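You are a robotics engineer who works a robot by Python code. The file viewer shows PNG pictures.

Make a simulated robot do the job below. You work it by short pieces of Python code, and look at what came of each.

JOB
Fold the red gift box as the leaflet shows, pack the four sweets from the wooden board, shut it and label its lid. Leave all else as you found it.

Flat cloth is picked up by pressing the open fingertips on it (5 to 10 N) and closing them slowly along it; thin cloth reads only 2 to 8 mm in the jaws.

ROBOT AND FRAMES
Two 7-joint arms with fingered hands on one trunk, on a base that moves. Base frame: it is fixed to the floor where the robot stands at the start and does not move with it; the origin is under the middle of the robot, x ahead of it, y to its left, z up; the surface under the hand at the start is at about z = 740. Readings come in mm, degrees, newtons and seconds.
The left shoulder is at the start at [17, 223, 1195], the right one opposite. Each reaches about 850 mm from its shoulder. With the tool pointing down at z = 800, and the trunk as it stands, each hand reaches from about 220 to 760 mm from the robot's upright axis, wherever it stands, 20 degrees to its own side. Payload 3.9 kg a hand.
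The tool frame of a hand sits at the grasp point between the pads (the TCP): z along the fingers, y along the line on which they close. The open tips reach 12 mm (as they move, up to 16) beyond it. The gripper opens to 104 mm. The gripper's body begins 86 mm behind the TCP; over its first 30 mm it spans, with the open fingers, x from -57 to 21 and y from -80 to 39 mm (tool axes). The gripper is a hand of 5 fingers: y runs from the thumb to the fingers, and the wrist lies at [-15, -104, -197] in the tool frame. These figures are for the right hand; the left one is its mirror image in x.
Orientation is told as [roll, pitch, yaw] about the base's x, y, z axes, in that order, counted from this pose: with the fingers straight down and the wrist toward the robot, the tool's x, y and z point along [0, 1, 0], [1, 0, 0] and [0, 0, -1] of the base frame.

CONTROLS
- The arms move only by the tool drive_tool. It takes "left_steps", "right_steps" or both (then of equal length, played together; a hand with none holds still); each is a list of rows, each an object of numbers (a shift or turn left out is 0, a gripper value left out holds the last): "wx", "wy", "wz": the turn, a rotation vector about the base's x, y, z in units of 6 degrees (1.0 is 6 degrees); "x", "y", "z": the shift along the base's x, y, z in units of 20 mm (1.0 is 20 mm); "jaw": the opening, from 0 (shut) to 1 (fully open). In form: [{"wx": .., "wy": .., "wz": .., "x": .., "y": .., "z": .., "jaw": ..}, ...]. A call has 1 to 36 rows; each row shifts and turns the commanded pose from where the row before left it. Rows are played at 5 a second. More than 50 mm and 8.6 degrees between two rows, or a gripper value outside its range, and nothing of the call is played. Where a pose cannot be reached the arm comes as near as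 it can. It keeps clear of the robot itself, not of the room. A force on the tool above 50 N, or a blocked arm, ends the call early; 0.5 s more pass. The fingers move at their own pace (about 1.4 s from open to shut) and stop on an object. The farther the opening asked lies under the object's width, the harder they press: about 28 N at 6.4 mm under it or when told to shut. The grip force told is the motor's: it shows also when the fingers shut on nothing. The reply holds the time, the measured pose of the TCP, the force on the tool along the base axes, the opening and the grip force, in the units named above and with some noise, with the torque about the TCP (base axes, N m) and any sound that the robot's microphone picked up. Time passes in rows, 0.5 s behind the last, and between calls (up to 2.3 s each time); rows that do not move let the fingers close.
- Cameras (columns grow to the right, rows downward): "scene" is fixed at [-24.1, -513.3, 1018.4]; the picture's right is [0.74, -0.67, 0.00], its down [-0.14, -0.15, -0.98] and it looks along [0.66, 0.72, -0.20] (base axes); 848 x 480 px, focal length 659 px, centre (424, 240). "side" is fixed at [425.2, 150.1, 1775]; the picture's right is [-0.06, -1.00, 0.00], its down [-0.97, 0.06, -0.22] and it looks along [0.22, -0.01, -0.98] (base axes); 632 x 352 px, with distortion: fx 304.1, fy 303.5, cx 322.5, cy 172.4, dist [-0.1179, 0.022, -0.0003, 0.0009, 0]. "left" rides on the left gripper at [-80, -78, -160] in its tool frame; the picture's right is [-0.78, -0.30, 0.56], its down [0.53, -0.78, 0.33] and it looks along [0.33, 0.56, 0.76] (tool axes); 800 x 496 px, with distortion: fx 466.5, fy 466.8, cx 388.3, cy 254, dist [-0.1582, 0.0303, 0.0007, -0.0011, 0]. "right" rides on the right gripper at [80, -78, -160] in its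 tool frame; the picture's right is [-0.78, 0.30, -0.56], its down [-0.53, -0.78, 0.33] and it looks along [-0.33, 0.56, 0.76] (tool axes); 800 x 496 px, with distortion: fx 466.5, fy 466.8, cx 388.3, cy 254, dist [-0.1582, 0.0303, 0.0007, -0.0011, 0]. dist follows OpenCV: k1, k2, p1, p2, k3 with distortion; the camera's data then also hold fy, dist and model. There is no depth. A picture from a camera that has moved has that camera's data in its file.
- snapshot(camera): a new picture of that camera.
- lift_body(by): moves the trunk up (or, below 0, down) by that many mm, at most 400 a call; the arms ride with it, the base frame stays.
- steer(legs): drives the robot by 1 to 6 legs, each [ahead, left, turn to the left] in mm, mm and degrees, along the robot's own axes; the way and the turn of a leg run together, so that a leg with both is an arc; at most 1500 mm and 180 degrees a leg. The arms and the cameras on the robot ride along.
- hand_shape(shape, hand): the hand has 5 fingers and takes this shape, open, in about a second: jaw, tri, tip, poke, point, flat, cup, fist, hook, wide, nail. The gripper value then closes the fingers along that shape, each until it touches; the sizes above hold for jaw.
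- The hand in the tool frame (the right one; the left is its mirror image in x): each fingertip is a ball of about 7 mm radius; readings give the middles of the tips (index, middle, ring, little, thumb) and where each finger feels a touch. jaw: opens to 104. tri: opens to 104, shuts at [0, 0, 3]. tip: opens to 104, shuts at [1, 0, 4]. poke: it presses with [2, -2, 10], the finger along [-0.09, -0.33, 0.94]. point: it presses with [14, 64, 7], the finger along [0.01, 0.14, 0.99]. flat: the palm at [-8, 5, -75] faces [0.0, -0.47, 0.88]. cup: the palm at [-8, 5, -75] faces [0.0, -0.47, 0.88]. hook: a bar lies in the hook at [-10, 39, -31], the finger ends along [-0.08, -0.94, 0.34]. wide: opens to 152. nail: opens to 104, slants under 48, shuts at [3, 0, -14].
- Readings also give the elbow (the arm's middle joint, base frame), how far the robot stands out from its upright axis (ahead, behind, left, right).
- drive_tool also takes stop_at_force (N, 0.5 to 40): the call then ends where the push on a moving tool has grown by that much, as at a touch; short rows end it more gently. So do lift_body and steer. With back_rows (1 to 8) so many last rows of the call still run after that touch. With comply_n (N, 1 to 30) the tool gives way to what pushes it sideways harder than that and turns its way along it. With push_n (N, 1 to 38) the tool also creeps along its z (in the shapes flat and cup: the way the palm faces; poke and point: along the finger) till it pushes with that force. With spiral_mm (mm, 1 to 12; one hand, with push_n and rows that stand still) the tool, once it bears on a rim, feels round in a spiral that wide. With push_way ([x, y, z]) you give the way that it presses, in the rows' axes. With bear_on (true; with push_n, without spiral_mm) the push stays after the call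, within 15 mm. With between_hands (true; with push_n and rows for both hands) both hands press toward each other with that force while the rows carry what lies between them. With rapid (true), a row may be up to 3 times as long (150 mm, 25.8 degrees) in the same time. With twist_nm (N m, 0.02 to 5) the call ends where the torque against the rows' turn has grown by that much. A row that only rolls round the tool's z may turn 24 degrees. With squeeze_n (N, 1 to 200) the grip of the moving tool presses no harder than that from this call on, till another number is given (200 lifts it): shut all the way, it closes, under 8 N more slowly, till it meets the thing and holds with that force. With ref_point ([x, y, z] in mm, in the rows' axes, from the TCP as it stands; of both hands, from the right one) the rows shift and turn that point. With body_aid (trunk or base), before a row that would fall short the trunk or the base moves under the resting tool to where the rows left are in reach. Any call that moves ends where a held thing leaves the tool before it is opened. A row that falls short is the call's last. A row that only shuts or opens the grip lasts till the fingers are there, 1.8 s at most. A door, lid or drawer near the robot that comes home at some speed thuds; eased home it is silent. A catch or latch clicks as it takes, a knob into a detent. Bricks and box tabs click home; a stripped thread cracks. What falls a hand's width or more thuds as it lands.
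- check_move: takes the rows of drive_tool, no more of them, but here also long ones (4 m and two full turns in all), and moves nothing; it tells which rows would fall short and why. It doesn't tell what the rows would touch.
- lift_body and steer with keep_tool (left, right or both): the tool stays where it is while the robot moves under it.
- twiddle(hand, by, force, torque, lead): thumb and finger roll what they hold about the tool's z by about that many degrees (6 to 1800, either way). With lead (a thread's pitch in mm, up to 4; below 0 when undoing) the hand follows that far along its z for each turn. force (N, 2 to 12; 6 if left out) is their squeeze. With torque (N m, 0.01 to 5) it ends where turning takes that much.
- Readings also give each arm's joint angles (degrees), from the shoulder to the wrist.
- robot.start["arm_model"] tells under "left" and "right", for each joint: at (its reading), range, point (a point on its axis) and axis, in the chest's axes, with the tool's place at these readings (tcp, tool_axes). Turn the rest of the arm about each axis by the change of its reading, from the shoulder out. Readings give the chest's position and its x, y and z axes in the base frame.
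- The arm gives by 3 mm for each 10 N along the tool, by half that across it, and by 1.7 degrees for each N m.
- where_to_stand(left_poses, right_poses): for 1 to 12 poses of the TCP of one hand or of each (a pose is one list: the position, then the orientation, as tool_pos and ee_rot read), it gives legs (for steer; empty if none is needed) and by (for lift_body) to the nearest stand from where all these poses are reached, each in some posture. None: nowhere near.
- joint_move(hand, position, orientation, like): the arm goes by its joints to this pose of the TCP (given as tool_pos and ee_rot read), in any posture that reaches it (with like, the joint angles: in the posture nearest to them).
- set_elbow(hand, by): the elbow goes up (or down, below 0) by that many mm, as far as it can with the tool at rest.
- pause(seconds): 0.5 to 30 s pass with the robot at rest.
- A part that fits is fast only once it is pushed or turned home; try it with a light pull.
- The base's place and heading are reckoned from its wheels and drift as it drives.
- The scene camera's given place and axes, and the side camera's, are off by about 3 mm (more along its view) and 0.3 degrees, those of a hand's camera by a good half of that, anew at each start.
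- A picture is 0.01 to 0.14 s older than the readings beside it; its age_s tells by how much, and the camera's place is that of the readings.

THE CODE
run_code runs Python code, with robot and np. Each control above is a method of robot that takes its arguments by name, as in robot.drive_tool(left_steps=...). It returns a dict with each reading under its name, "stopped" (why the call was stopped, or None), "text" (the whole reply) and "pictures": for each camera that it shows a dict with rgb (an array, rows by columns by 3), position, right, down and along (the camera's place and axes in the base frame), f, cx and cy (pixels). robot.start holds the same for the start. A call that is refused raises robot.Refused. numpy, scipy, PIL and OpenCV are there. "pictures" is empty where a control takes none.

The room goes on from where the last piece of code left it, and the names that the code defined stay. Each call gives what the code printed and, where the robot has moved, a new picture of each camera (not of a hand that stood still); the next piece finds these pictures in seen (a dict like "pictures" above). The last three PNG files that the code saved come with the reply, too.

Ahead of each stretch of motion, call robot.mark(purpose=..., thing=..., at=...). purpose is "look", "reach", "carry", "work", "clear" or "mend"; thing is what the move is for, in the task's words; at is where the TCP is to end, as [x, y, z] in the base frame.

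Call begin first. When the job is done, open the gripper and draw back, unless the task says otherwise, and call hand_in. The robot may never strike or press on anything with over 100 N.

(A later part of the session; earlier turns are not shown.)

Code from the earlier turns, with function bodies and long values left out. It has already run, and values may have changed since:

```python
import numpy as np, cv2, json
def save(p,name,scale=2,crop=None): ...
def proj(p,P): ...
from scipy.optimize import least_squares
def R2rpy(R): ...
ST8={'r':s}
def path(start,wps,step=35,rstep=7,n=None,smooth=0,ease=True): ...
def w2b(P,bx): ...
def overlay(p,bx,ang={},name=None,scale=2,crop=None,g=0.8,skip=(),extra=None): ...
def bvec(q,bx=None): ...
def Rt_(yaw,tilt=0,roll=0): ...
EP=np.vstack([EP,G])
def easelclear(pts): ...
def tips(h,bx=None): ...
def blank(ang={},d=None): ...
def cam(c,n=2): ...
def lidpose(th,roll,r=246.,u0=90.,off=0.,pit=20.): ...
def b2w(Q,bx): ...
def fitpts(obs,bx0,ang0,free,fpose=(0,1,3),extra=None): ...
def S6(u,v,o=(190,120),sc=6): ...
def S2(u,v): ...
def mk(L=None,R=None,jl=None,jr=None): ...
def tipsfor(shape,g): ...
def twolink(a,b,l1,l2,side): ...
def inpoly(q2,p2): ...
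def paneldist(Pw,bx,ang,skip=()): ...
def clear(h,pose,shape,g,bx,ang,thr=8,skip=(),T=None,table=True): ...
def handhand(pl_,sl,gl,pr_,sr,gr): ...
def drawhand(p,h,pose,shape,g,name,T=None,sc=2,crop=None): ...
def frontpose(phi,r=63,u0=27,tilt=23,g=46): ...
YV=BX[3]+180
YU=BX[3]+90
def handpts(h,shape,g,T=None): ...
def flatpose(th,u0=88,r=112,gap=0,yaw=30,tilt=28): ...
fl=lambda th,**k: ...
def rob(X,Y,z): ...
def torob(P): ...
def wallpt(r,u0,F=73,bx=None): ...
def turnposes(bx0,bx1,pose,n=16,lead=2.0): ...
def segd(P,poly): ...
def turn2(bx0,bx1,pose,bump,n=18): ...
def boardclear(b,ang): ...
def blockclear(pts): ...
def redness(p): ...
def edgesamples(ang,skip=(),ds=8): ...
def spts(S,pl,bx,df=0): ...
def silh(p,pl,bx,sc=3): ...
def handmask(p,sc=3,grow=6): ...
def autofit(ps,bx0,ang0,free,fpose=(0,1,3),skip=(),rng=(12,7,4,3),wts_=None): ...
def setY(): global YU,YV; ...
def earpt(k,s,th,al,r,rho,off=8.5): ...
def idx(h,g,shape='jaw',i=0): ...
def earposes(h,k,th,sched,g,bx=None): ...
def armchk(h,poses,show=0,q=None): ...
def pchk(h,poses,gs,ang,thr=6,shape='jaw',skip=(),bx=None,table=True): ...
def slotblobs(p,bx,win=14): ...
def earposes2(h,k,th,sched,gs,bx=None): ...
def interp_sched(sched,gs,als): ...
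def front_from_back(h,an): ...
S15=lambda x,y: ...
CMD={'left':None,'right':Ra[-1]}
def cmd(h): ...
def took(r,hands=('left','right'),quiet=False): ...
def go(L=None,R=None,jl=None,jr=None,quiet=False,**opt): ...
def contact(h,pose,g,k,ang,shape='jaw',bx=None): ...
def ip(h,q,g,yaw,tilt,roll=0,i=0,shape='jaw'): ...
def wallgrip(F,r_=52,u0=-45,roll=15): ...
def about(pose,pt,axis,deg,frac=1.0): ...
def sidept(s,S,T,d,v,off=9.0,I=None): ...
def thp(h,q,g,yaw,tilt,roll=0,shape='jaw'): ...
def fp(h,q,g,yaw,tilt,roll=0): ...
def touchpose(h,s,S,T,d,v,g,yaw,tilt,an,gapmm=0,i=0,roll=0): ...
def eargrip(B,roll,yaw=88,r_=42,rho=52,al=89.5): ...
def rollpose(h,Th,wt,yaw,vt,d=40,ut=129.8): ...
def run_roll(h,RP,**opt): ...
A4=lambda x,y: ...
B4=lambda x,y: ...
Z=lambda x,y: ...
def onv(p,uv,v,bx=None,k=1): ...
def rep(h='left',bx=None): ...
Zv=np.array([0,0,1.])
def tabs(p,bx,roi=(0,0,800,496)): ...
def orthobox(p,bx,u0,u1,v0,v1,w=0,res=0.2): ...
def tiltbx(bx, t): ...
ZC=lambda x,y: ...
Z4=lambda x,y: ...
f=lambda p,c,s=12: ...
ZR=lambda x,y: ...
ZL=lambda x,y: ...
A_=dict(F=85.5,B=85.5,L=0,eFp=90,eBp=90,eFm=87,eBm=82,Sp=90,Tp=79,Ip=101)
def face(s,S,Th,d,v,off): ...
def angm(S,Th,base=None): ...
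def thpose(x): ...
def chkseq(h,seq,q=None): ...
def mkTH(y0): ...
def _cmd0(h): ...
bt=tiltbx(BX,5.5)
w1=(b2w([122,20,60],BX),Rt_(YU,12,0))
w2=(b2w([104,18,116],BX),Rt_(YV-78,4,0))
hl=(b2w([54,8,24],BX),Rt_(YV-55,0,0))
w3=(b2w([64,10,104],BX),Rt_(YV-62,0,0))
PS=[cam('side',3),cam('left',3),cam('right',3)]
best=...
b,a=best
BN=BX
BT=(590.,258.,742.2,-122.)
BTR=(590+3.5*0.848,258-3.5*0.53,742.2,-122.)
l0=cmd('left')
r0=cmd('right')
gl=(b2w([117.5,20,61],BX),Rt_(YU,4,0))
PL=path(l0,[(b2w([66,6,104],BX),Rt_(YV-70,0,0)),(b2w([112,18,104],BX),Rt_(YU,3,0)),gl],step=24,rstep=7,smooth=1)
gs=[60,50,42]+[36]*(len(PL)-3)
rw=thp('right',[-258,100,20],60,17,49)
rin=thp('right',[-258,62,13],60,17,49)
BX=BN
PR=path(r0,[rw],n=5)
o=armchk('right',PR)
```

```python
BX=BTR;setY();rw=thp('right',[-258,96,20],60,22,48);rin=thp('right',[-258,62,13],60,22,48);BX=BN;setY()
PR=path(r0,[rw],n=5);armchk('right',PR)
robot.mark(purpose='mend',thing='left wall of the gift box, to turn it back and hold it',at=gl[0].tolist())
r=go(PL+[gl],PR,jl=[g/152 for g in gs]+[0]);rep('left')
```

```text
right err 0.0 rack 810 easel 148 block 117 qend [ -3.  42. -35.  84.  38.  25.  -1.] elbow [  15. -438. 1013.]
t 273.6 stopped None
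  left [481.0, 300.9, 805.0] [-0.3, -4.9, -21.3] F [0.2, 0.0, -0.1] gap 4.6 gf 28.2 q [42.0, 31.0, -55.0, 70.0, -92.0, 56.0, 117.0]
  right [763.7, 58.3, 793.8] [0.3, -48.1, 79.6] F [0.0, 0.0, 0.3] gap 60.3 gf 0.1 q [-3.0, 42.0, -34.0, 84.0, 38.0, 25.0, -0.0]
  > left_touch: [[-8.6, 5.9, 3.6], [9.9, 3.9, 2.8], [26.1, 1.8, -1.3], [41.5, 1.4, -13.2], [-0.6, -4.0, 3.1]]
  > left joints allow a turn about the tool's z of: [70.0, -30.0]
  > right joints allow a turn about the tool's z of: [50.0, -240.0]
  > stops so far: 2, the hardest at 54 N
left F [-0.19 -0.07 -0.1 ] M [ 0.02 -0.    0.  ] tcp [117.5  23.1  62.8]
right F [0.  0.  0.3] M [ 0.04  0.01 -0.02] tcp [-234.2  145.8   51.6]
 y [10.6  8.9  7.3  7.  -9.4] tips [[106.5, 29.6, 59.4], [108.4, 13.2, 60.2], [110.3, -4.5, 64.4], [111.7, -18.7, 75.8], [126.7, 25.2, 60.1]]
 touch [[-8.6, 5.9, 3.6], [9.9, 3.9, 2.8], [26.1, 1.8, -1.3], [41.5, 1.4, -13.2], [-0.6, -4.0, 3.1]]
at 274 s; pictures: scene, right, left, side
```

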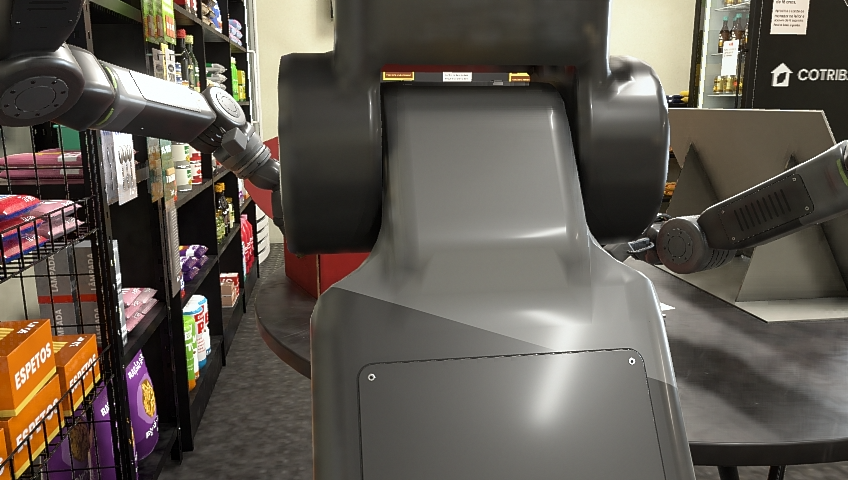

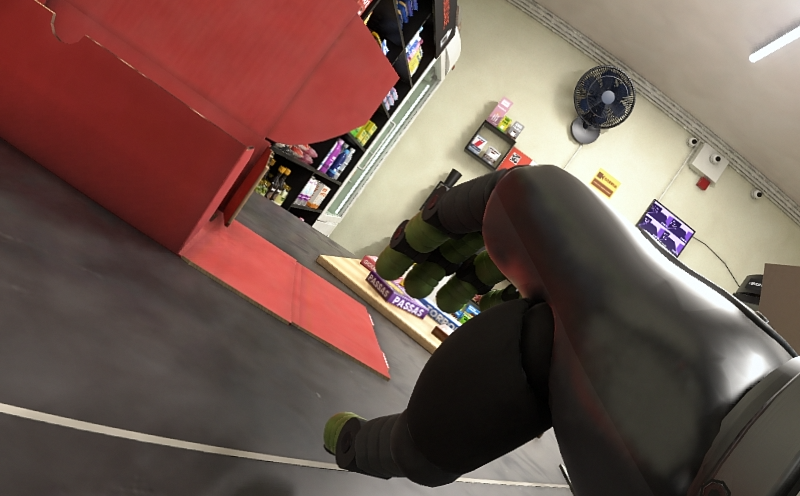

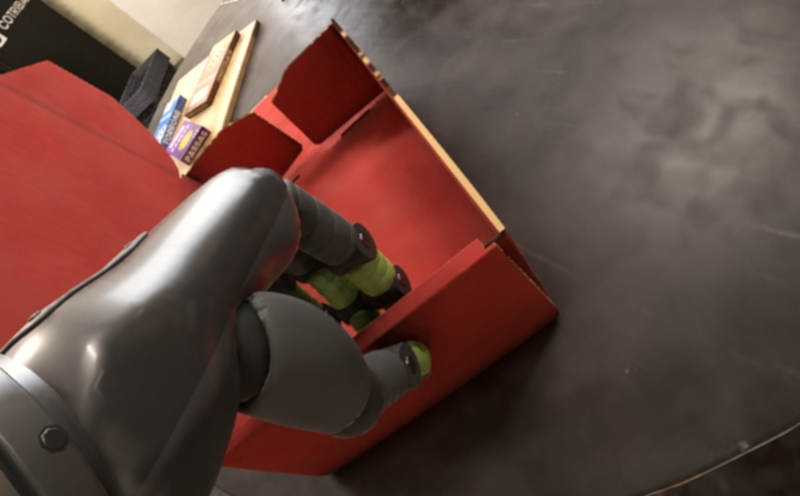

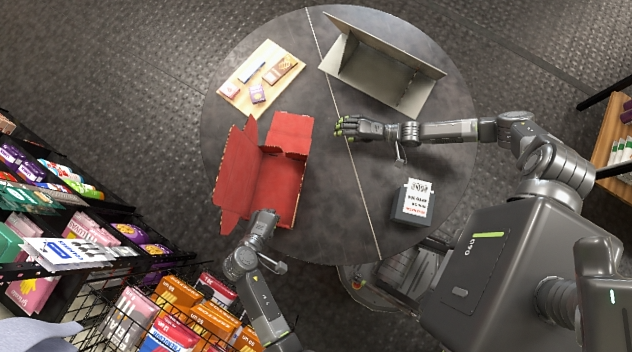

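```python
PS=[cam('side',3),cam('left',3),cam('right',3)]
def yawbx(bx,d,piv=(118,20,0)):
    c=b2w(piv,bx);bb=list(bx);bb[3]+=d;o=b2w(piv,bb);bb[0]+=c[0]-o[0];bb[1]+=c[1]-o[1];return tuple(bb)
b,a=autofit(PS,yawbx(BX,6),A_,['B','L'],rng=(16,10,6,4,3));BX=tuple(b[:4]);setY();U=bvec([1,0,0]);V=bvec([0,1,0])
def carry(pose,b0,b1):
    # hand pose that takes a held box from b0 to b1
    def fr(b): o=b2w([0,0,0],b);return o,(b2w(np.eye(3),b)-o).T
    o0,R0_=fr(b0);o1,R1_=fr(b1);M=R1_@R0_.T;return (o1+M@(pose[0]-o0),M@pose[1])
l0=cmd('left');la=carry(l0,BX,BT);lb=carry(l0,BX,tiltbx(BT,5.5));lb=(lb[0]+bvec([1.0,0,-1.0],BT),lb[1])
lm=carry(l0,BX,tiltbx(yawbx(BT,8,(118,0,0)),1.5))
PL=path(l0,[lm,lb],n=9);armchk('left',PL);print(w2b(lb[0],BT),R2rpy(lb[1]))
robot.mark(purpose='mend',thing='gift box, turn it back and rock it to lift its right side panel',at=lb[0].tolist())
r=go(PL,None);BX=BT;setY();U=bvec([1,0,0]);V=bvec([0,1,0]);rep('left')
PS=[cam('side',3),cam('left',3),cam('right',3)]
b,a=autofit(PS,tiltbx(BX,5),A_,['B','L','Sm'],fpose=(0,1,2,3,5),rng=(16,10,6,4,3))
```

```text
pose [ 599.3  296.   742.2 -104.1    0.     0. ] {'B': 87.5, 'L': -0.9} sd [0.2 0.1 0.1 0.6 0.9] n [296, 201, 97] med 0.84
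left err 0.0 rack 145 easel 738 block 477 qend [ 45.  26. -53.  55. -81.  71.  89.] elbow [ 231.  351. 1060.]
[123.1698617   24.16060751  62.17963936] [  0.39576304 -10.35663111 -39.25183374]
t 275.8 stopped None
  left [474.0, 303.9, 805.0] [0.8, -10.5, -39.4] F [-0.5, 0.1, 1.0] gap 4.8 gf 28.4 q [45.0, 26.0, -53.0, 54.0, -80.0, 71.0, 89.0]
  > left_touch: [[-7.6, 7.4, 3.3], [9.9, 4.1, 1.8], [25.8, 1.8, -2.0], [41.7, 2.5, -12.9], [-0.8, -3.8, 2.5]]
  > left joints allow a turn about the tool's z of: [40.0, -80.0]
  > stops so far: 2, the hardest at 54 N
left F [0.48 0.18 1.  ] M [ 0.   -0.12  0.09] tcp [122.7  22.5  62.8]
right F [-0.43 -0.63  1.1 ] M [-0.01  0.02  0.01] tcp [-253.    77.6   51.4]
 y [10.6  8.6  6.3  7.  -9.4] tips [[112.4, 30.4, 60.3], [112.3, 12.3, 61.6], [113.1, -3.8, 64.6], [112.9, -18.1, 77.1], [131.6, 22.2, 59.0]]
 touch [[-7.6, 7.4, 3.3], [9.9, 4.1, 1.8], [25.8, 1.8, -2.0], [41.7, 2.5, -12.9], [-0.8, -3.8, 2.5]]
pose [ 583.1  268.   744.6 -119.4    0.    -2.2] {'B': 87.6, 'L': -1.4, 'Sm': 4.2} sd [0.6 0.3 0.5 0.1 0.3 0.6 0.9 0.4] n [305, 169, 85] med 0.61
at 276 s; pictures: scene, left, side
```

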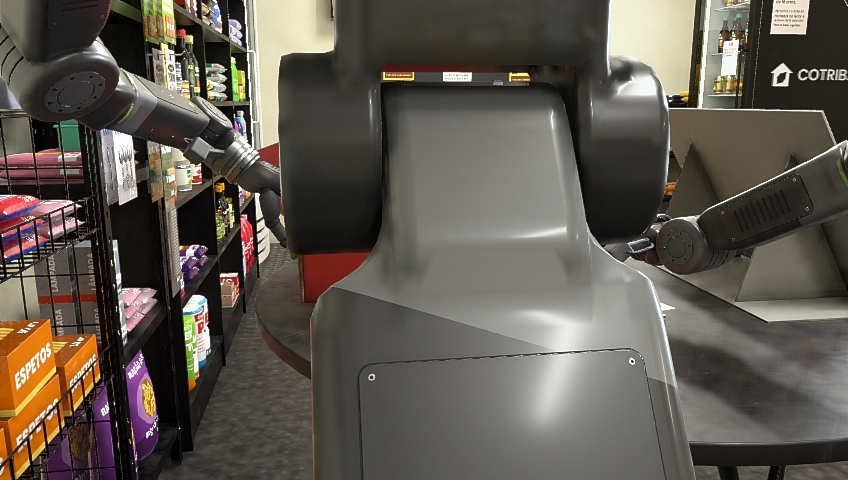

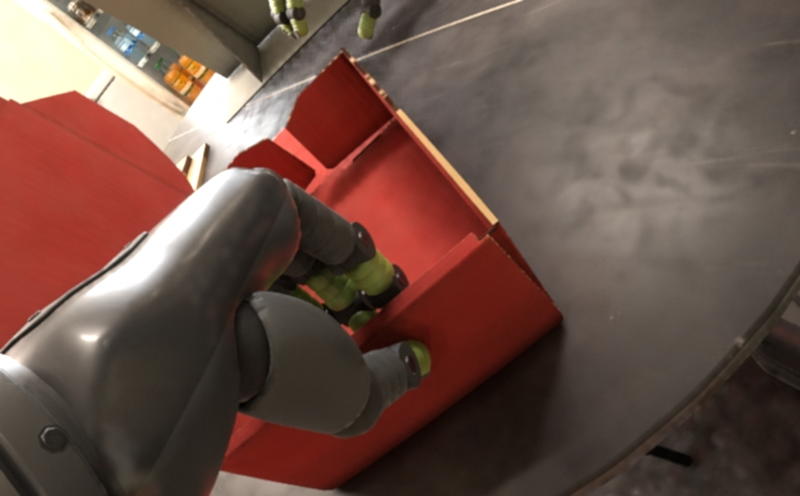

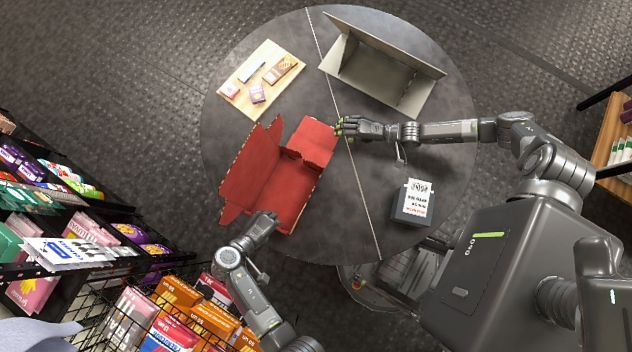

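```python
b,a=autofit(PS,(b[0],b[1],742.2,b[3]),A_,['B','L'],rng=(8,6,4,3));BX=tuple(b[:4]);setY();U=bvec([1,0,0]);V=bvec([0,1,0])
l0=cmd('left');B2=yawbx(BX,-3);la=carry(l0,BX,B2);lb=carry(l0,BX,tiltbx(B2,5.0));lb=(lb[0]+U*3.0,lb[1])
PL=path(l0,[la],n=2,ease=False)+[la]+path(la,[lb],n=4,ease=False)
robot.mark(purpose='work',thing='gift box, rock it to lift its right side panel',at=lb[0].tolist())
r=go(PL,None,push_n=22,push_way=[0,0,-1],bear_on=True);rep('left')
PS=[cam('side',3),cam('left',3),cam('right',3)]
b,a=autofit(PS,tiltbx(yawbx(BX,-2),5),A_,['B','L','Sm'],fpose=(0,1,2,3,5),rng=(16,10,6,4,3));overlay(PS[2],b,a,'a.png',2)
```

```text
pose [ 585.8  264.6  742.2 -120.     0.     0. ] {'B': 84.7, 'L': 2.0} sd [0.2 0.2 0.1 0.6 0.9] n [296, 214, 63] med 0.75
t 277.8 stopped None
  left [471.1, 309.2, 802.1] [1.8, -16.0, -42.5] F [2.1, 0.4, 21.2] gap 4.2 gf 27.9 q [46.0, 24.0, -50.0, 45.0, -76.0, 76.0, 78.0]
  > left_still pressing with: 22
  > left_touch: [[-10.6, 8.4, 3.7], [10.0, 5.4, 3.4], [26.5, 3.6, -2.3], -, [-4.0, -2.5, 2.7]]
  > left joints allow a turn about the tool's z of: [20.0, -60.0]
  > stops so far: 2, the hardest at 54 N
left F [-1.62 -1.4  21.2 ] M [0.11 0.07 0.03] tcp [121.6  18.7  59.9]
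right F [ 0.66  0.26 -0.3 ] M [ 0.01 -0.   -0.02] tcp [-258.    91.4   50.6]
 y [13.4 10.1  7.8  8.5 -5.4] tips [[109.5, 30.7, 58.1], [108.7, 10.5, 58.8], [108.5, -6.8, 62.8], [108.7, -20.4, 76.4], [127.3, 21.8, 57.2]]
 touch [[-10.6, 8.4, 3.7], [10.0, 5.4, 3.4], [26.5, 3.6, -2.3], None, [-4.0, -2.5, 2.7]]
pose [ 585.3  266.1  748.4 -119.8    0.     2. ] {'B': 86.6, 'L': -0.4, 'Sm': 3.3} sd [0.6 0.4 0.5 0.1 0.2 0.7 0.9 0.4] n [289, 139, 60] med 0.7
at 278 s; pictures: scene, left, side, a.png
```

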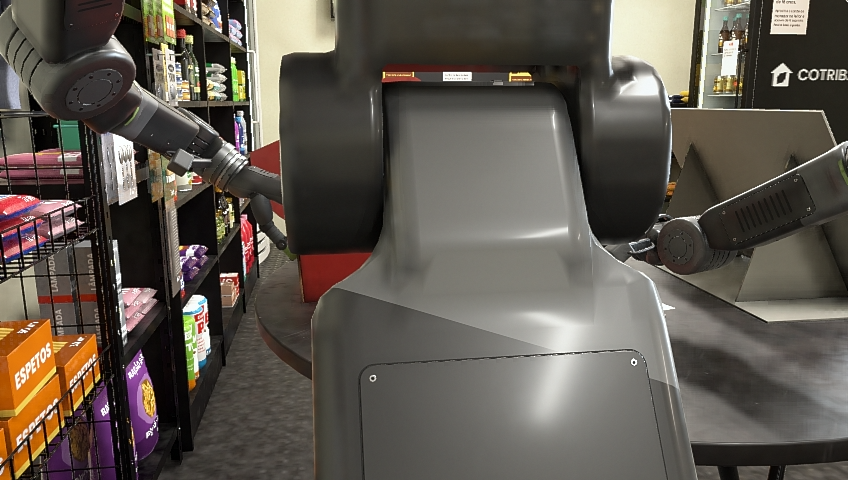

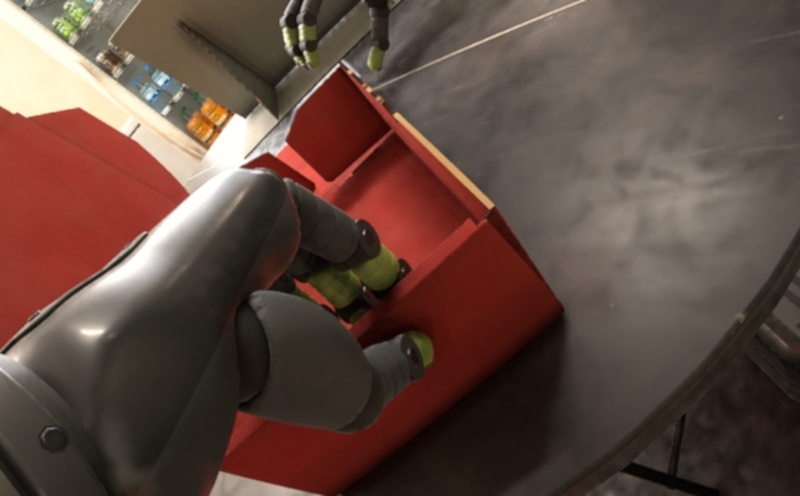

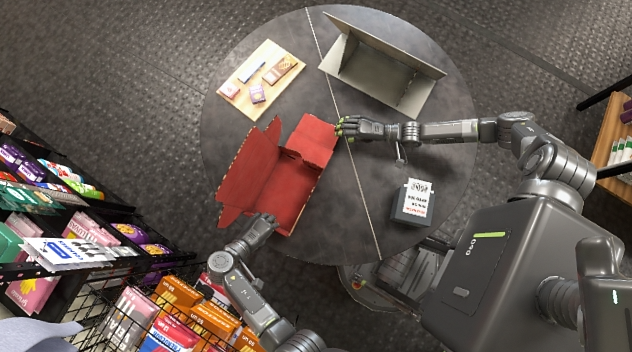

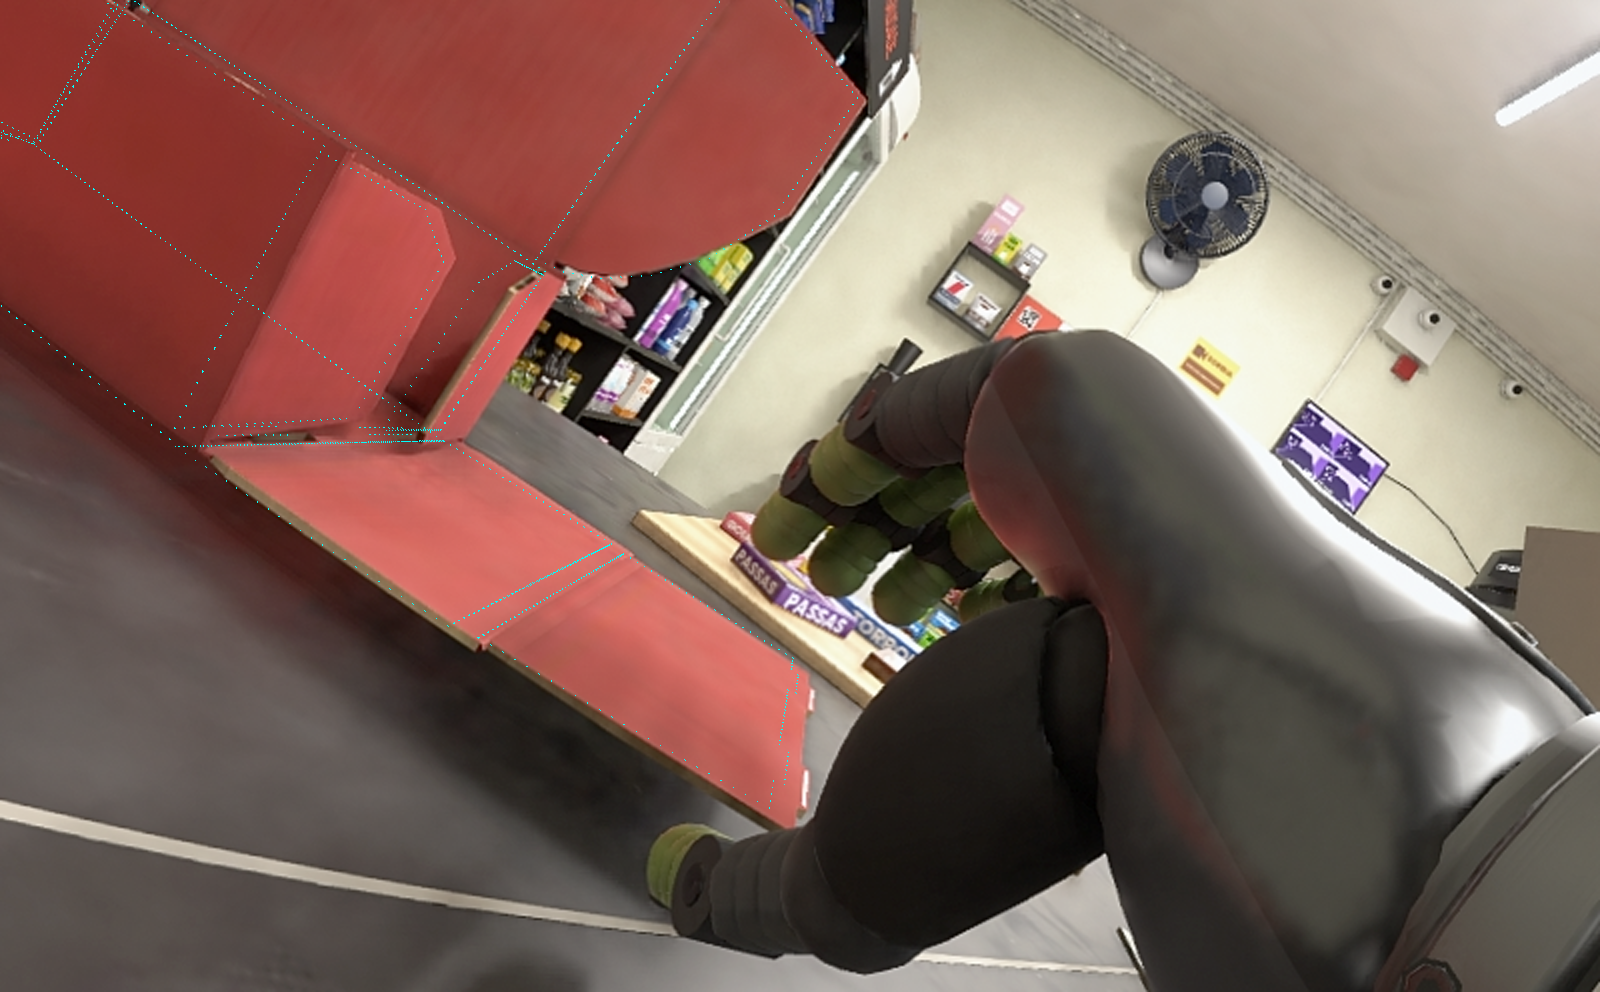

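```python
def fitr(p,obs,bx0,an0,free=('Sm',),tilt0=3,fixt=False,s=2):
    def model(x):
        bx=tiltbx((x[0],x[1],742.2,x[2]),x[3]);an=dict(an0);an.update(zip(free,x[4:]));pl=blank(an)[0]
        return bx,an,np.array([b2w(pl[k][i],bx) for k,i,_ in obs])
    uv=np.array([(np.array(o[2])+.5)/s-.5 for o in obs]);x0=np.r_[bx0[0],bx0[1],bx0[3],tilt0,[an0.get(k,0) for k in free]]
    o=least_squares(lambda x:np.r_[(proj(p,model(x)[2])-uv).ravel(),(x[3]-tilt0)*(100 if fixt else 0.01),0.05*(x[4:]-x0[4:])],x0)
    print(o.x.round(1),'res',(proj(p,model(o.x)[2])-uv).round(1).tolist());return (o.x[0],o.x[1],742.2,o.x[2]),o.x[3],model(o.x)[1]
pl=blank(A_)[0];print(pl['Sm'],pl['Im'][[0,1,2,-1]],pl['F'][[0,-1]],pl['Wm'])
obs=[('Sm',1,(207,453)),('Sm',2,(480,648)),('Sm',3,(622,549)),('Im',-1,(811,675)),('F',-1,(352,153)),('Wm',0,(556,266)),('Wm',2,(866,100))]
br,t_,ar=fitr(PS[2],obs,BX,dict(A_,Sm=1),('Sm','F','B','L'))
print(w2b(b2w([0,0,0],br),BX));pl=blank(ar)[0];print(w2b(b2w(pl['Im'][[1,2]],tiltbx(br,t_)),br).round(1),tips('right',br))
```

```text
[[-121.  -80.    0.]
 [-121.   80.    0.]
 [-200.   80.    0.]
 [-200.  -80.    0.]] [[-206.5  -76.     0. ]
 [-206.5   76.     0. ]
 [-283.1   73.     0. ]
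 [-283.1  -73.     0. ]] [[-117.8          78.75598226    0.        ]
 [-117.8          83.52280734   77.93690121]] [[-112.          -84.9978888    79.75582163]
 [-112.          -93.92617192  225.73196024]
 [-180.51793181  -92.58310405  203.77299468]
 [-180.51793181  -89.02709241  145.63271832]
 [-169.          -87.31773331  117.68494397]
 [-154.          -86.2188596    99.7185176 ]
 [-138.          -85.48627712   87.74090002]
 [-124.          -85.11998588   81.75209122]]
[ 5.918e+02  2.608e+02 -1.194e+02  3.200e+00  3.000e-01  8.680e+01
  8.030e+01  7.200e+00] res [[-0.6, 1.7], [0.1, -0.9], [2.5, 2.0], [-2.8, -1.3], [0.7, -1.4], [-0.5, 0.3], [0.5, 0.1]]
[-7.10270283  0.22943545  0.        ]
[[-205.9   76.    18.8]
 [-282.3   73.    23.5]] [[-234.8   69.6   75.1]
 [-250.5   63.9   76.2]
 [-268.    61.8   77.6]
 [-284.3   64.    87.7]
 [-257.7  115.1   20.2]]
at 278 s; pictures: none, as the robot has not moved
```

```python
BXL=BX;BXR=br
l0=cmd('left');l1=about(l0,b2w([122,0,-2],BX),V,2.0);l1=(l1[0]+U*0.8,l1[1])
BX=BXR;setY();r0=cmd('right');ra=thp('right',[-259,92,11.5],60,20,48);rb=thp('right',[-259,60,11.5],60,20,48)
PR=path(r0,[ra,rb],n=6,smooth=1);BX=BXL;setY()
robot.mark(purpose='reach',thing='right side panel of the gift box',at=rb[0].tolist())
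r=go(path(l0,[l1],n=2),PR);rep('left');print(tips('right',BXR)[4],r.get('right_touch'))
```

```text
t 279.9 stopped None
  left [466.7, 309.8, 801.8] [2.3, -18.0, -42.4] F [1.6, 0.2, 19.1] gap 4.2 gf 28.9 q [46.0, 24.0, -49.0, 43.0, -74.0, 77.0, 76.0]
  right [792.3, 104.5, 783.0] [-0.1, -48.1, 81.0] F [0.4, -0.1, 1.4] gap 60.3 gf 0.0 q [10.0, 40.0, -43.0, 72.0, 34.0, 27.0, 8.0]
  > left_touch: [[-10.7, 8.7, 4.2], [9.7, 5.2, 2.9], [26.3, 3.0, -0.8], -, [-3.7, -2.4, 1.5]]
  > left joints allow a turn about the tool's z of: [20.0, -60.0]
  > right joints allow a turn about the tool's z of: [50.0, -250.0]
  > stops so far: 2, the hardest at 54 N
left F [-1.29 -0.97 19.1 ] M [0.05 0.11 0.05] tcp [125.7  20.4  59.6]
right F [-0.4  -0.11  1.4 ] M [ 0.01 -0.03 -0.02] tcp [-258.9   35.4   40.8]
 y [13.4 10.1  7.8  8.5 -5.4] tips [[113.5, 32.4, 58.3], [112.8, 12.1, 58.9], [112.9, -5.1, 63.0], [113.6, -18.8, 76.5], [131.3, 23.5, 56.7]]
 touch [[-10.7, 8.7, 4.2], [9.7, 5.2, 2.9], [26.3, 3.0, -0.8], None, [-3.7, -2.4, 1.5]]
[-259.8   58.9   10.5] None
at 280 s; pictures: scene, right, left, side
```

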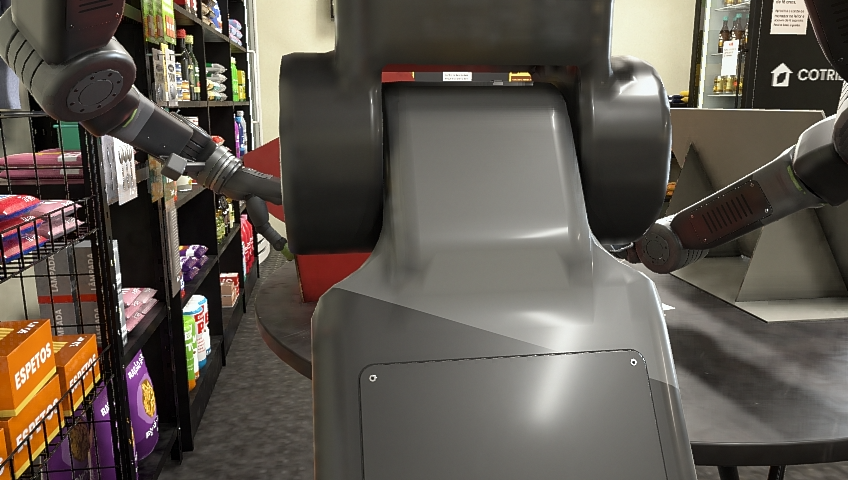

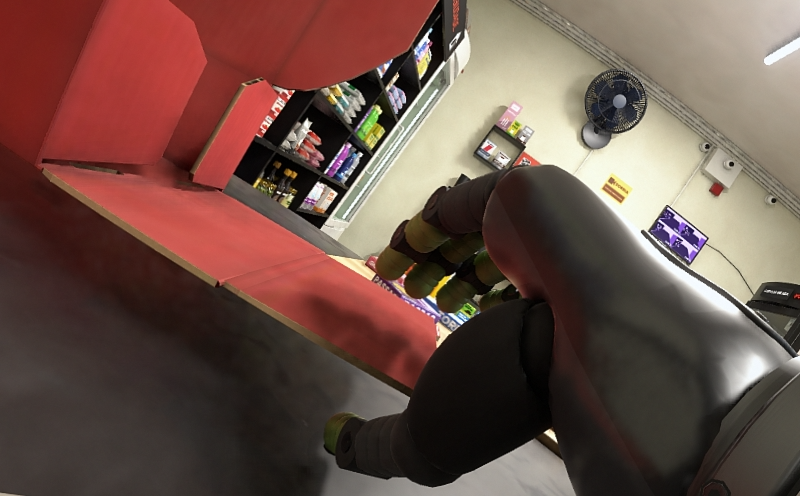

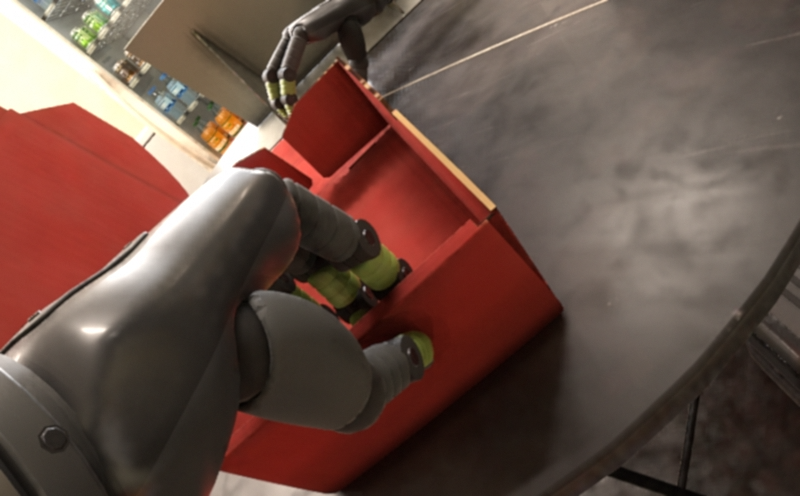

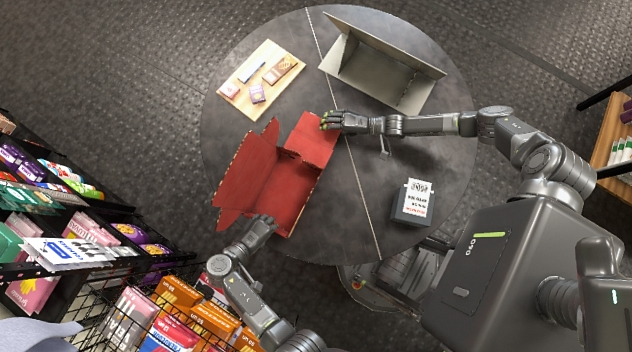

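```python
PS=[cam('side',3),cam('left',3),cam('right',3)]
obs=[('Sm',1,(42,170)),('Sm',2,(215,286)),('Sm',3,(322,253)),('Im',-1,(437,318))]
br2,t_,ar=fitr(PS[2],obs,BXR,dict(A_,Sm=0.3),(),tilt0=6,s=1)
l0=cmd('left');l1=about(l0,b2w([122,0,-2],BX),V,-7.0);l1=(l1[0]-U*2.5,l1[1])
robot.mark(purpose='work',thing='gift box, hold it down by its left wall',at=l1[0].tolist())
r=go(path(l0,[l1],n=4)+[l1],None,push_n=27,push_way=[0,0,-1],bear_on=True);rep('left');print(tips('right',BXR)[4],r.get('right_touch'))
PS=[cam('side',3),cam('left',3),cam('right',3)]
b,a=autofit(PS[:2],BX,dict(A_,Sm=10),['B','L','Sm'],rng=(10,6,4,3));save(PS[2],'a.png',2)
```

```text
[ 593.   263.2 -120.3    6.1] res [[-1.7, -1.2], [2.7, -1.6], [1.6, 1.3], [-3.5, 2.9]]
t 281.1 stopped None
  left [474.2, 306.5, 801.4] [1.1, -11.4, -42.1] F [-1.2, 1.0, 27.5] gap 4.3 gf 28.1 q [47.0, 24.0, -53.0, 48.0, -79.0, 74.0, 83.0]
  > left_still pressing with: 27
  > left_touch: [[-11.2, 8.8, 4.1], [10.4, 5.4, 3.6], [25.5, 2.7, -1.3], -, [-3.9, -1.8, 1.5]]
  > right_touch: [-, -, -, -, [-0.3, -35.1, -21.1]]
  > left joints allow a turn about the tool's z of: [30.0, -60.0]
  > stops so far: 2, the hardest at 54 N
left F [ 1.54 -0.27 27.5 ] M [0.11 0.12 0.01] tcp [117.6  19.5  59.2]
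right F [ 1.43  0.13 -0.8 ] M [-0.04  0.01 -0.04] tcp [-259.7   36.1   42. ]
 y [13.4 10.1  7.8  8.5 -5.6] tips [[105.6, 31.5, 56.4], [104.8, 11.2, 57.1], [104.4, -6.0, 61.2], [103.6, -19.6, 74.8], [123.8, 23.6, 56.7]]
 touch [[-11.2, 8.8, 4.1], [10.4, 5.4, 3.6], [25.5, 2.7, -1.3], None, [-3.9, -1.8, 1.5]]
[-260.5   59.5   11.6] [None, None, None, None, [-0.3, -35.1, -21.1]]
pose [ 586.1  266.   742.2 -120.1    0.     0. ] {'B': 86.6, 'L': -0.1, 'Sm': 11.8} sd [0.2 0.2 0.1 0.6 0.9 0.2] n [298, 140] med 0.51
at 281 s; pictures: scene, left, side, a.png
```

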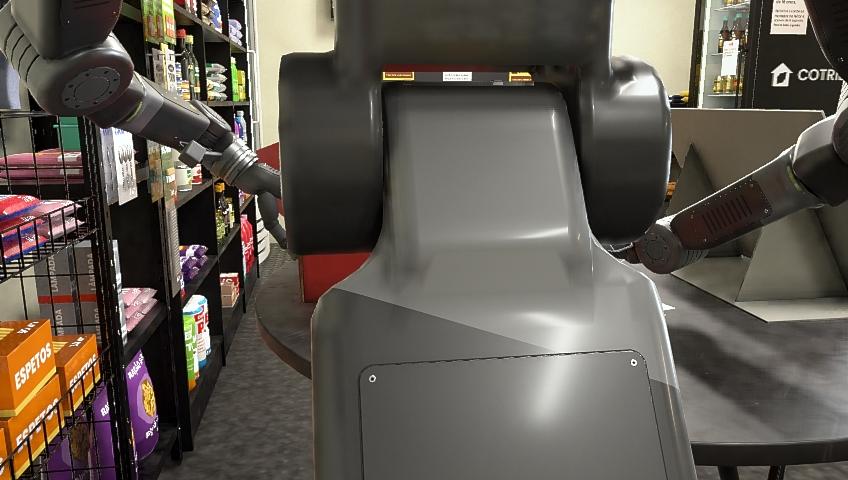

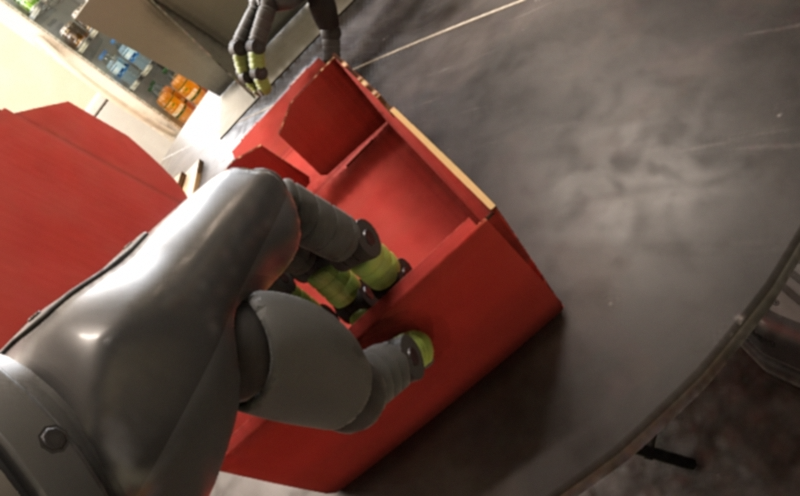

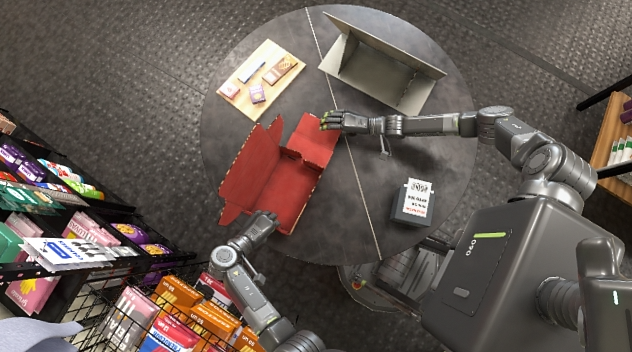

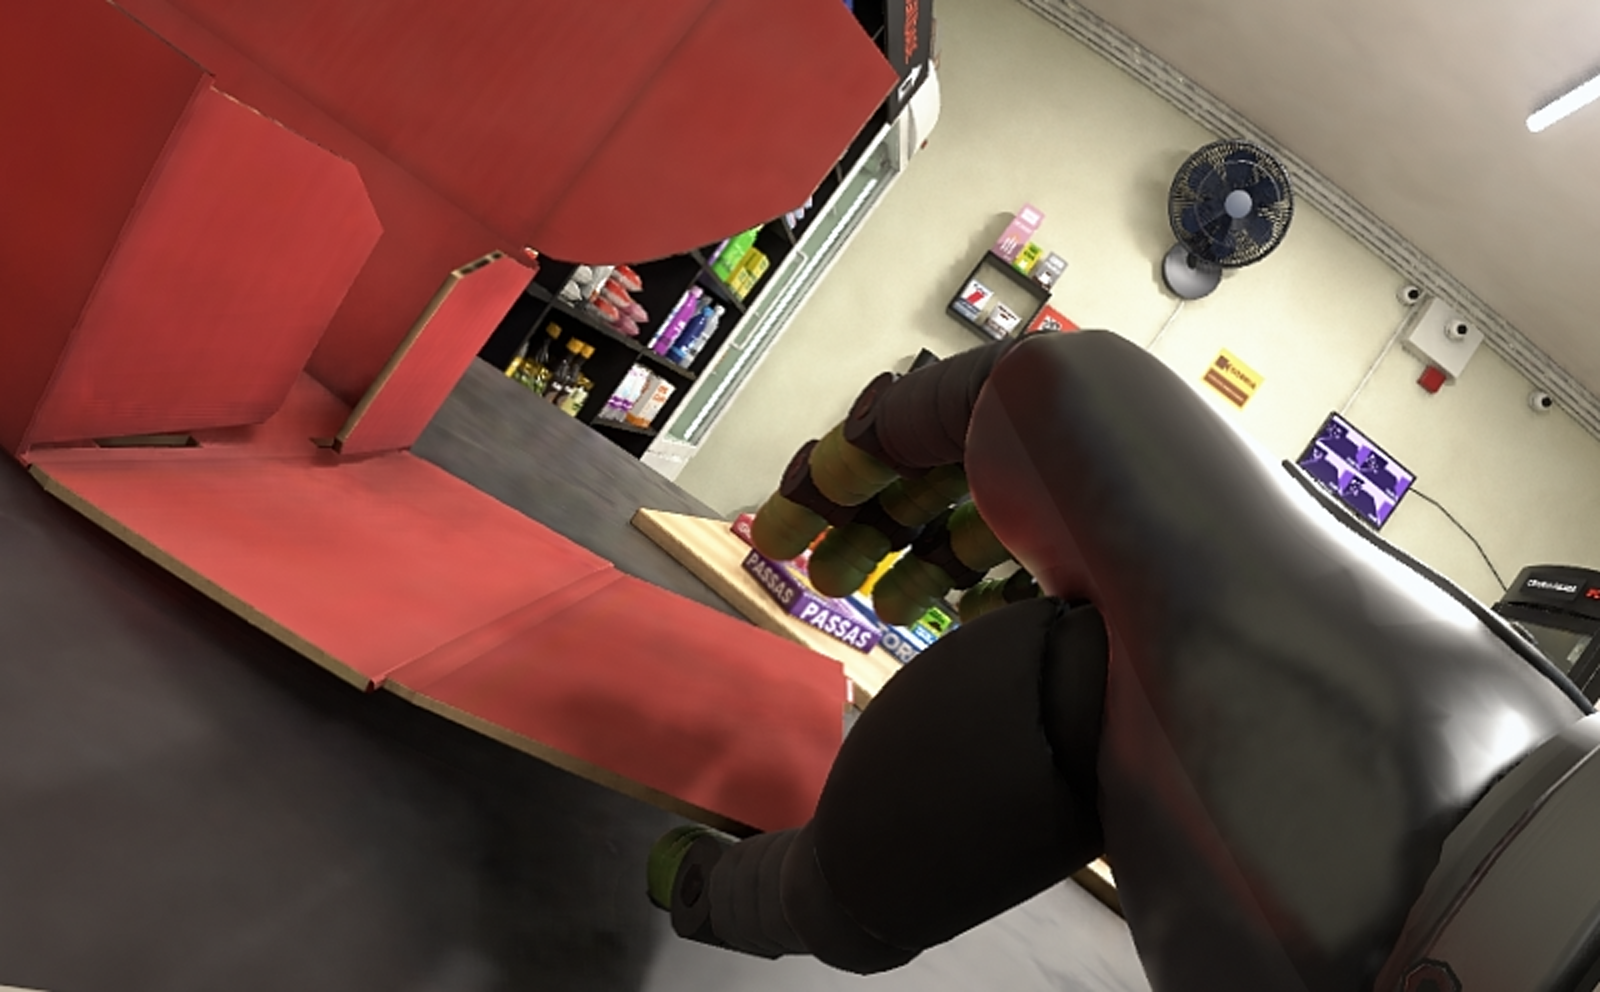

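```python
BXL=tuple(b[:4])
obs=[('Sm',1,(28,460)),('Sm',2,(370,690)),('Sm',3,(612,566)),('Im',-1,(843,664)),('F',-1,(208,72)),('Wm',0,(530,247)),('Wm',2,(898,75))]
BXR,t_,ar=fitr(PS[2],obs,BXR,dict(A_,Sm=10),('Sm','Tm','F','B','L'),tilt0=0,fixt=True)
BX=BXR;setY();U=bvec([1,0,0]);V=bvec([0,1,0]);print(w2b(b2w([0,0,0],BXR),BXL),tips('right')[4])
# S,Th,d,v,yaw,tilt,gap,off
T1=[(22,0,53,60,19,47,60,17),(36,0,52,60,20,45,60,15),(50,0,51,60,25,43,60,12.5),(64,0,50,60,35,41,60,9.5),(78,1,48,60,47,39,60,8.6),(90,6,46,59,57,36,60,8.6),
    (91,20,44.5,58,62,32,60,8.6),(91,35,43,57,66,28,56,8.6),(91,50,42,56,69,23,50,8.6)]
def thpose(x): return thp('right',face(-1,x[0],x[1],x[2],x[3],x[7]),x[6],x[4],x[5])
r0=cmd('right');W=[thpose(x) for x in T1]
chkseq('right',[(thpose(x),x[6],angm(x[0],x[1])) for x in T1]);
PR=path(r0,W,step=20,rstep=5);print(len(PR));o=armchk('right',PR);print([round(easelclear(x[3])) for x in o])
```

```text
[ 592.1  265.7 -120.     0.     8.     8.1   84.1   85.6    2. ] res [[0.2, 2.5], [-0.9, -1.9], [-2.7, 1.2], [-1.7, -0.6], [-1.0, 2.6], [-2.3, 2.7], [3.3, 0.7]]
[-5.30946605 -2.72126224  0.        ] [-263.4   61.    11.6]
[-248.   38.   64.] 60 [(1, 'th', 'Im')]
[-233.   37.   96.] 60 [(1, 'th', 'Im')]
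[-208.   37.  123.] 60 [(1, 'th', 'Im')]
[-174.   38.  143.] 60 [(1, 'th', 'Im')]
[-136.   41.  154.] 60 [(0, 'th', 'Im')]
[-100.   43.  155.] 60 [(0, 'th', 'Im')]
[-84.  44. 151.] 60 [(0, 'th', 'Im')]
[-72.  45. 143.] 56 [(-1, 'th', 'Im')]
[-63.  46. 132.] 50 [(-1, 'th', 'Im')]
right err 0.1 rack 727 easel 108 block 139 qend [  83.   33. -127.   83.   27.   19.   49.] elbow [ 287. -392. 1215.]
16
right err 0.1 rack 727 easel 101 block 140 qend [  82.   33. -127.   83.   26.   19.   50.] elbow [ 286. -393. 1215.]
[140, 151, 154, 150, 143, 128, 113, 102, 101, 109, 123, 141, 162, 182, 203, 214]
at 281 s; pictures: none, as the robot has not moved
```

```python
PR=path(r0,W[:5],step=20,rstep=5)
robot.mark(purpose='work',thing='right side wall of the gift box',at=W[4][0].tolist())
r=go(None,PR);rep('right')
PS=[cam('side',3),cam('left',3),cam('right',3)]
b,a=autofit(PS[:2],BXL,dict(angm(76,4)),['B','L','Sm','Tm'],rng=(14,10,6,4,3))
```

```text
t 283.8 stopped None
  right [689.6, 161.6, 894.8] [-0.3, -38.9, 107.0] F [0.3, 0.3, 0.2] gap 60.7 gf 0.0 q [47.0, 53.0, -83.0, 93.0, 37.0, 12.0, 22.0]
  > left_still pressing with: 27
  > left_touch: [[-11.0, 9.1, 4.3], [10.5, 5.0, 2.9], [26.3, 2.9, -0.6], -, [-3.4, -1.7, 2.1]]
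  > right_touch: [-, -, -, -, [5.0, -32.6, 6.1]]
  > right joints allow a turn about the tool's z of: [80.0, -260.0]
  > stops so far: 2, the hardest at 54 N
left F [ 2.52 -0.97 27.7 ] M [0.09 0.1  0.06] tcp [122.4  23.6  59. ]
right F [-0.11 -0.41  0.2 ] M [-0.01  0.02  0.  ] tcp [-136.5   41.3  152.6]
 y [ 36.8  37.8  36.4  39.1 -36.1] tips [[-109.2, 24.6, 172.3], [-120.3, 12.1, 173.3], [-134.5, 1.9, 175.4], [-148.6, -5.0, 186.7], [-155.6, 58.8, 127.1]]
 touch [None, None, None, None, [5.0, -32.6, 6.1]]
pose [ 586.1  266.   742.2 -120.1    0.     0. ] {'B': 86.5, 'L': 0.1, 'Sm': 65.3, 'Tm': 22.3} sd [0.2 0.2 0.1 0.6 0.8 0.7 1.6] n [294, 159] med 0.51
at 284 s; pictures: scene, right, side
```

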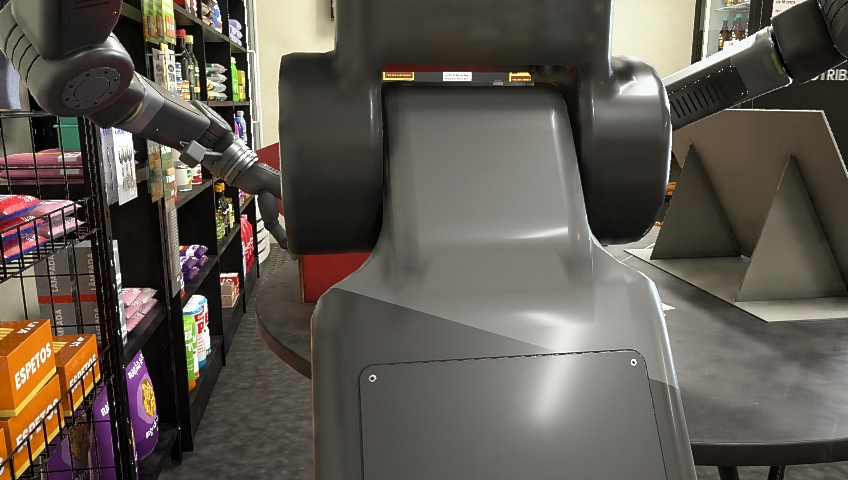

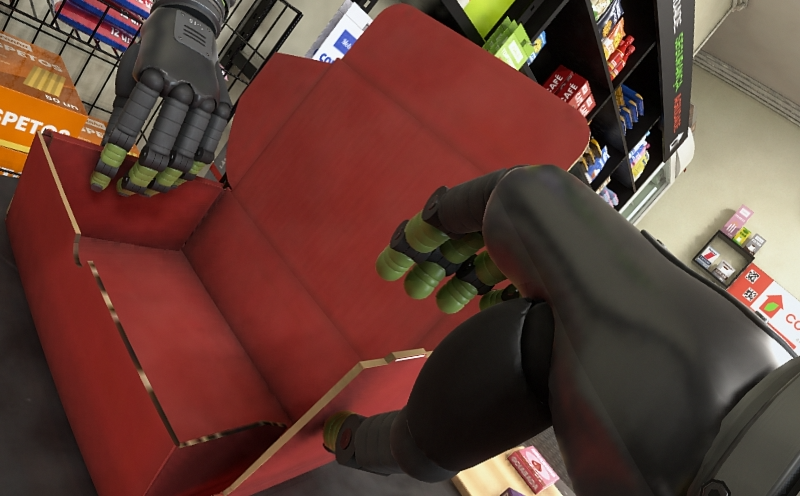

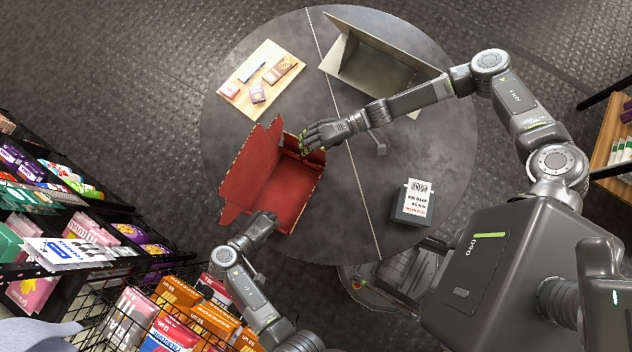

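```python
print(ST8['r']['right_elbow'],np.linalg.norm(EP-np.array(ST8['r']['right_elbow']),axis=1).min())
T1b=[(85,18,47,59,55,36,60,8.6),(90,32,45.5,58,62,31,58,8.6),(91,46,44,57,67,26,54,8.6),(91,60,42.5,56,70,21,48,8.6)]
W=[thpose(x) for x in T1b];r0=cmd('right');PR=path(r0,W,step=14,rstep=4.5);n=len(PR);armchk('right',PR)
robot.mark(purpose='work',thing='right inner wall of the gift box',at=W[-1][0].tolist())
r=go(None,PR,jr=list(np.interp(np.arange(n),[0,n*0.4,n-1],[60,58,48])/104));rep('right')
PS=[cam('side',3),cam('left',3),cam('right',3)]
b,a=autofit(PS[:2],BXL,dict(angm(88,60)),['B','L','Sm','Tm'],rng=(14,10,6,4,3));overlay(PS[2],BXR,a,'a.png',2)
```

```text
[800.9, -295.9, 1121.2] 144.0946216900548
right err 0.0 rack 717 easel 109 block 222 qend [  83.   31. -129.   82.   26.   19.   52.] elbow [ 294. -382. 1218.]
t 286.1 stopped None
  right [618.1, 198.7, 869.8] [0.3, -20.7, 129.9] F [0.5, 0.4, 2.8] gap 50.0 gf 0.0 q [84.0, 31.0, -129.0, 82.0, 24.0, 19.0, 53.0]
  > left_still pressing with: 27
  > left_touch: [[-10.4, 9.9, 4.3], [9.8, 5.0, 2.6], [26.2, 3.8, -1.2], -, [-4.1, -1.8, 2.1]]
  > right_touch: [-, -, -, -, [3.3, -37.8, 11.6]]
  > right joints allow a turn about the tool's z of: [200.0, -280.0]
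  > stops so far: 2, the hardest at 54 N
left F [ 2.23  0.94 28.  ] M [0.1  0.06 0.02] tcp [122.2  23.5  58.9]
right F [-0.23 -0.6   2.8 ] M [0.04 0.11 0.02] tcp [-56.1  45.  127.6]
 y [ 30.9  31.3  31.3  32.9 -33.6] tips [[-25.7, 40.2, 135.1], [-30.9, 24.4, 135.0], [-37.7, 9.3, 138.2], [-45.8, -3.2, 151.5], [-84.4, 55.0, 112.3]]
 touch [None, None, None, None, [3.3, -37.8, 11.6]]
pose [ 586.9  266.   742.2 -120.     0.     0. ] {'B': 86.6, 'L': 0.0, 'Sm': 84.0, 'Tm': 40.2} sd [0.2 0.2 0.1 0.6 0.9 0.8 1.3] n [282, 144] med 0.66
at 286 s; pictures: scene, right, side, a.png
```

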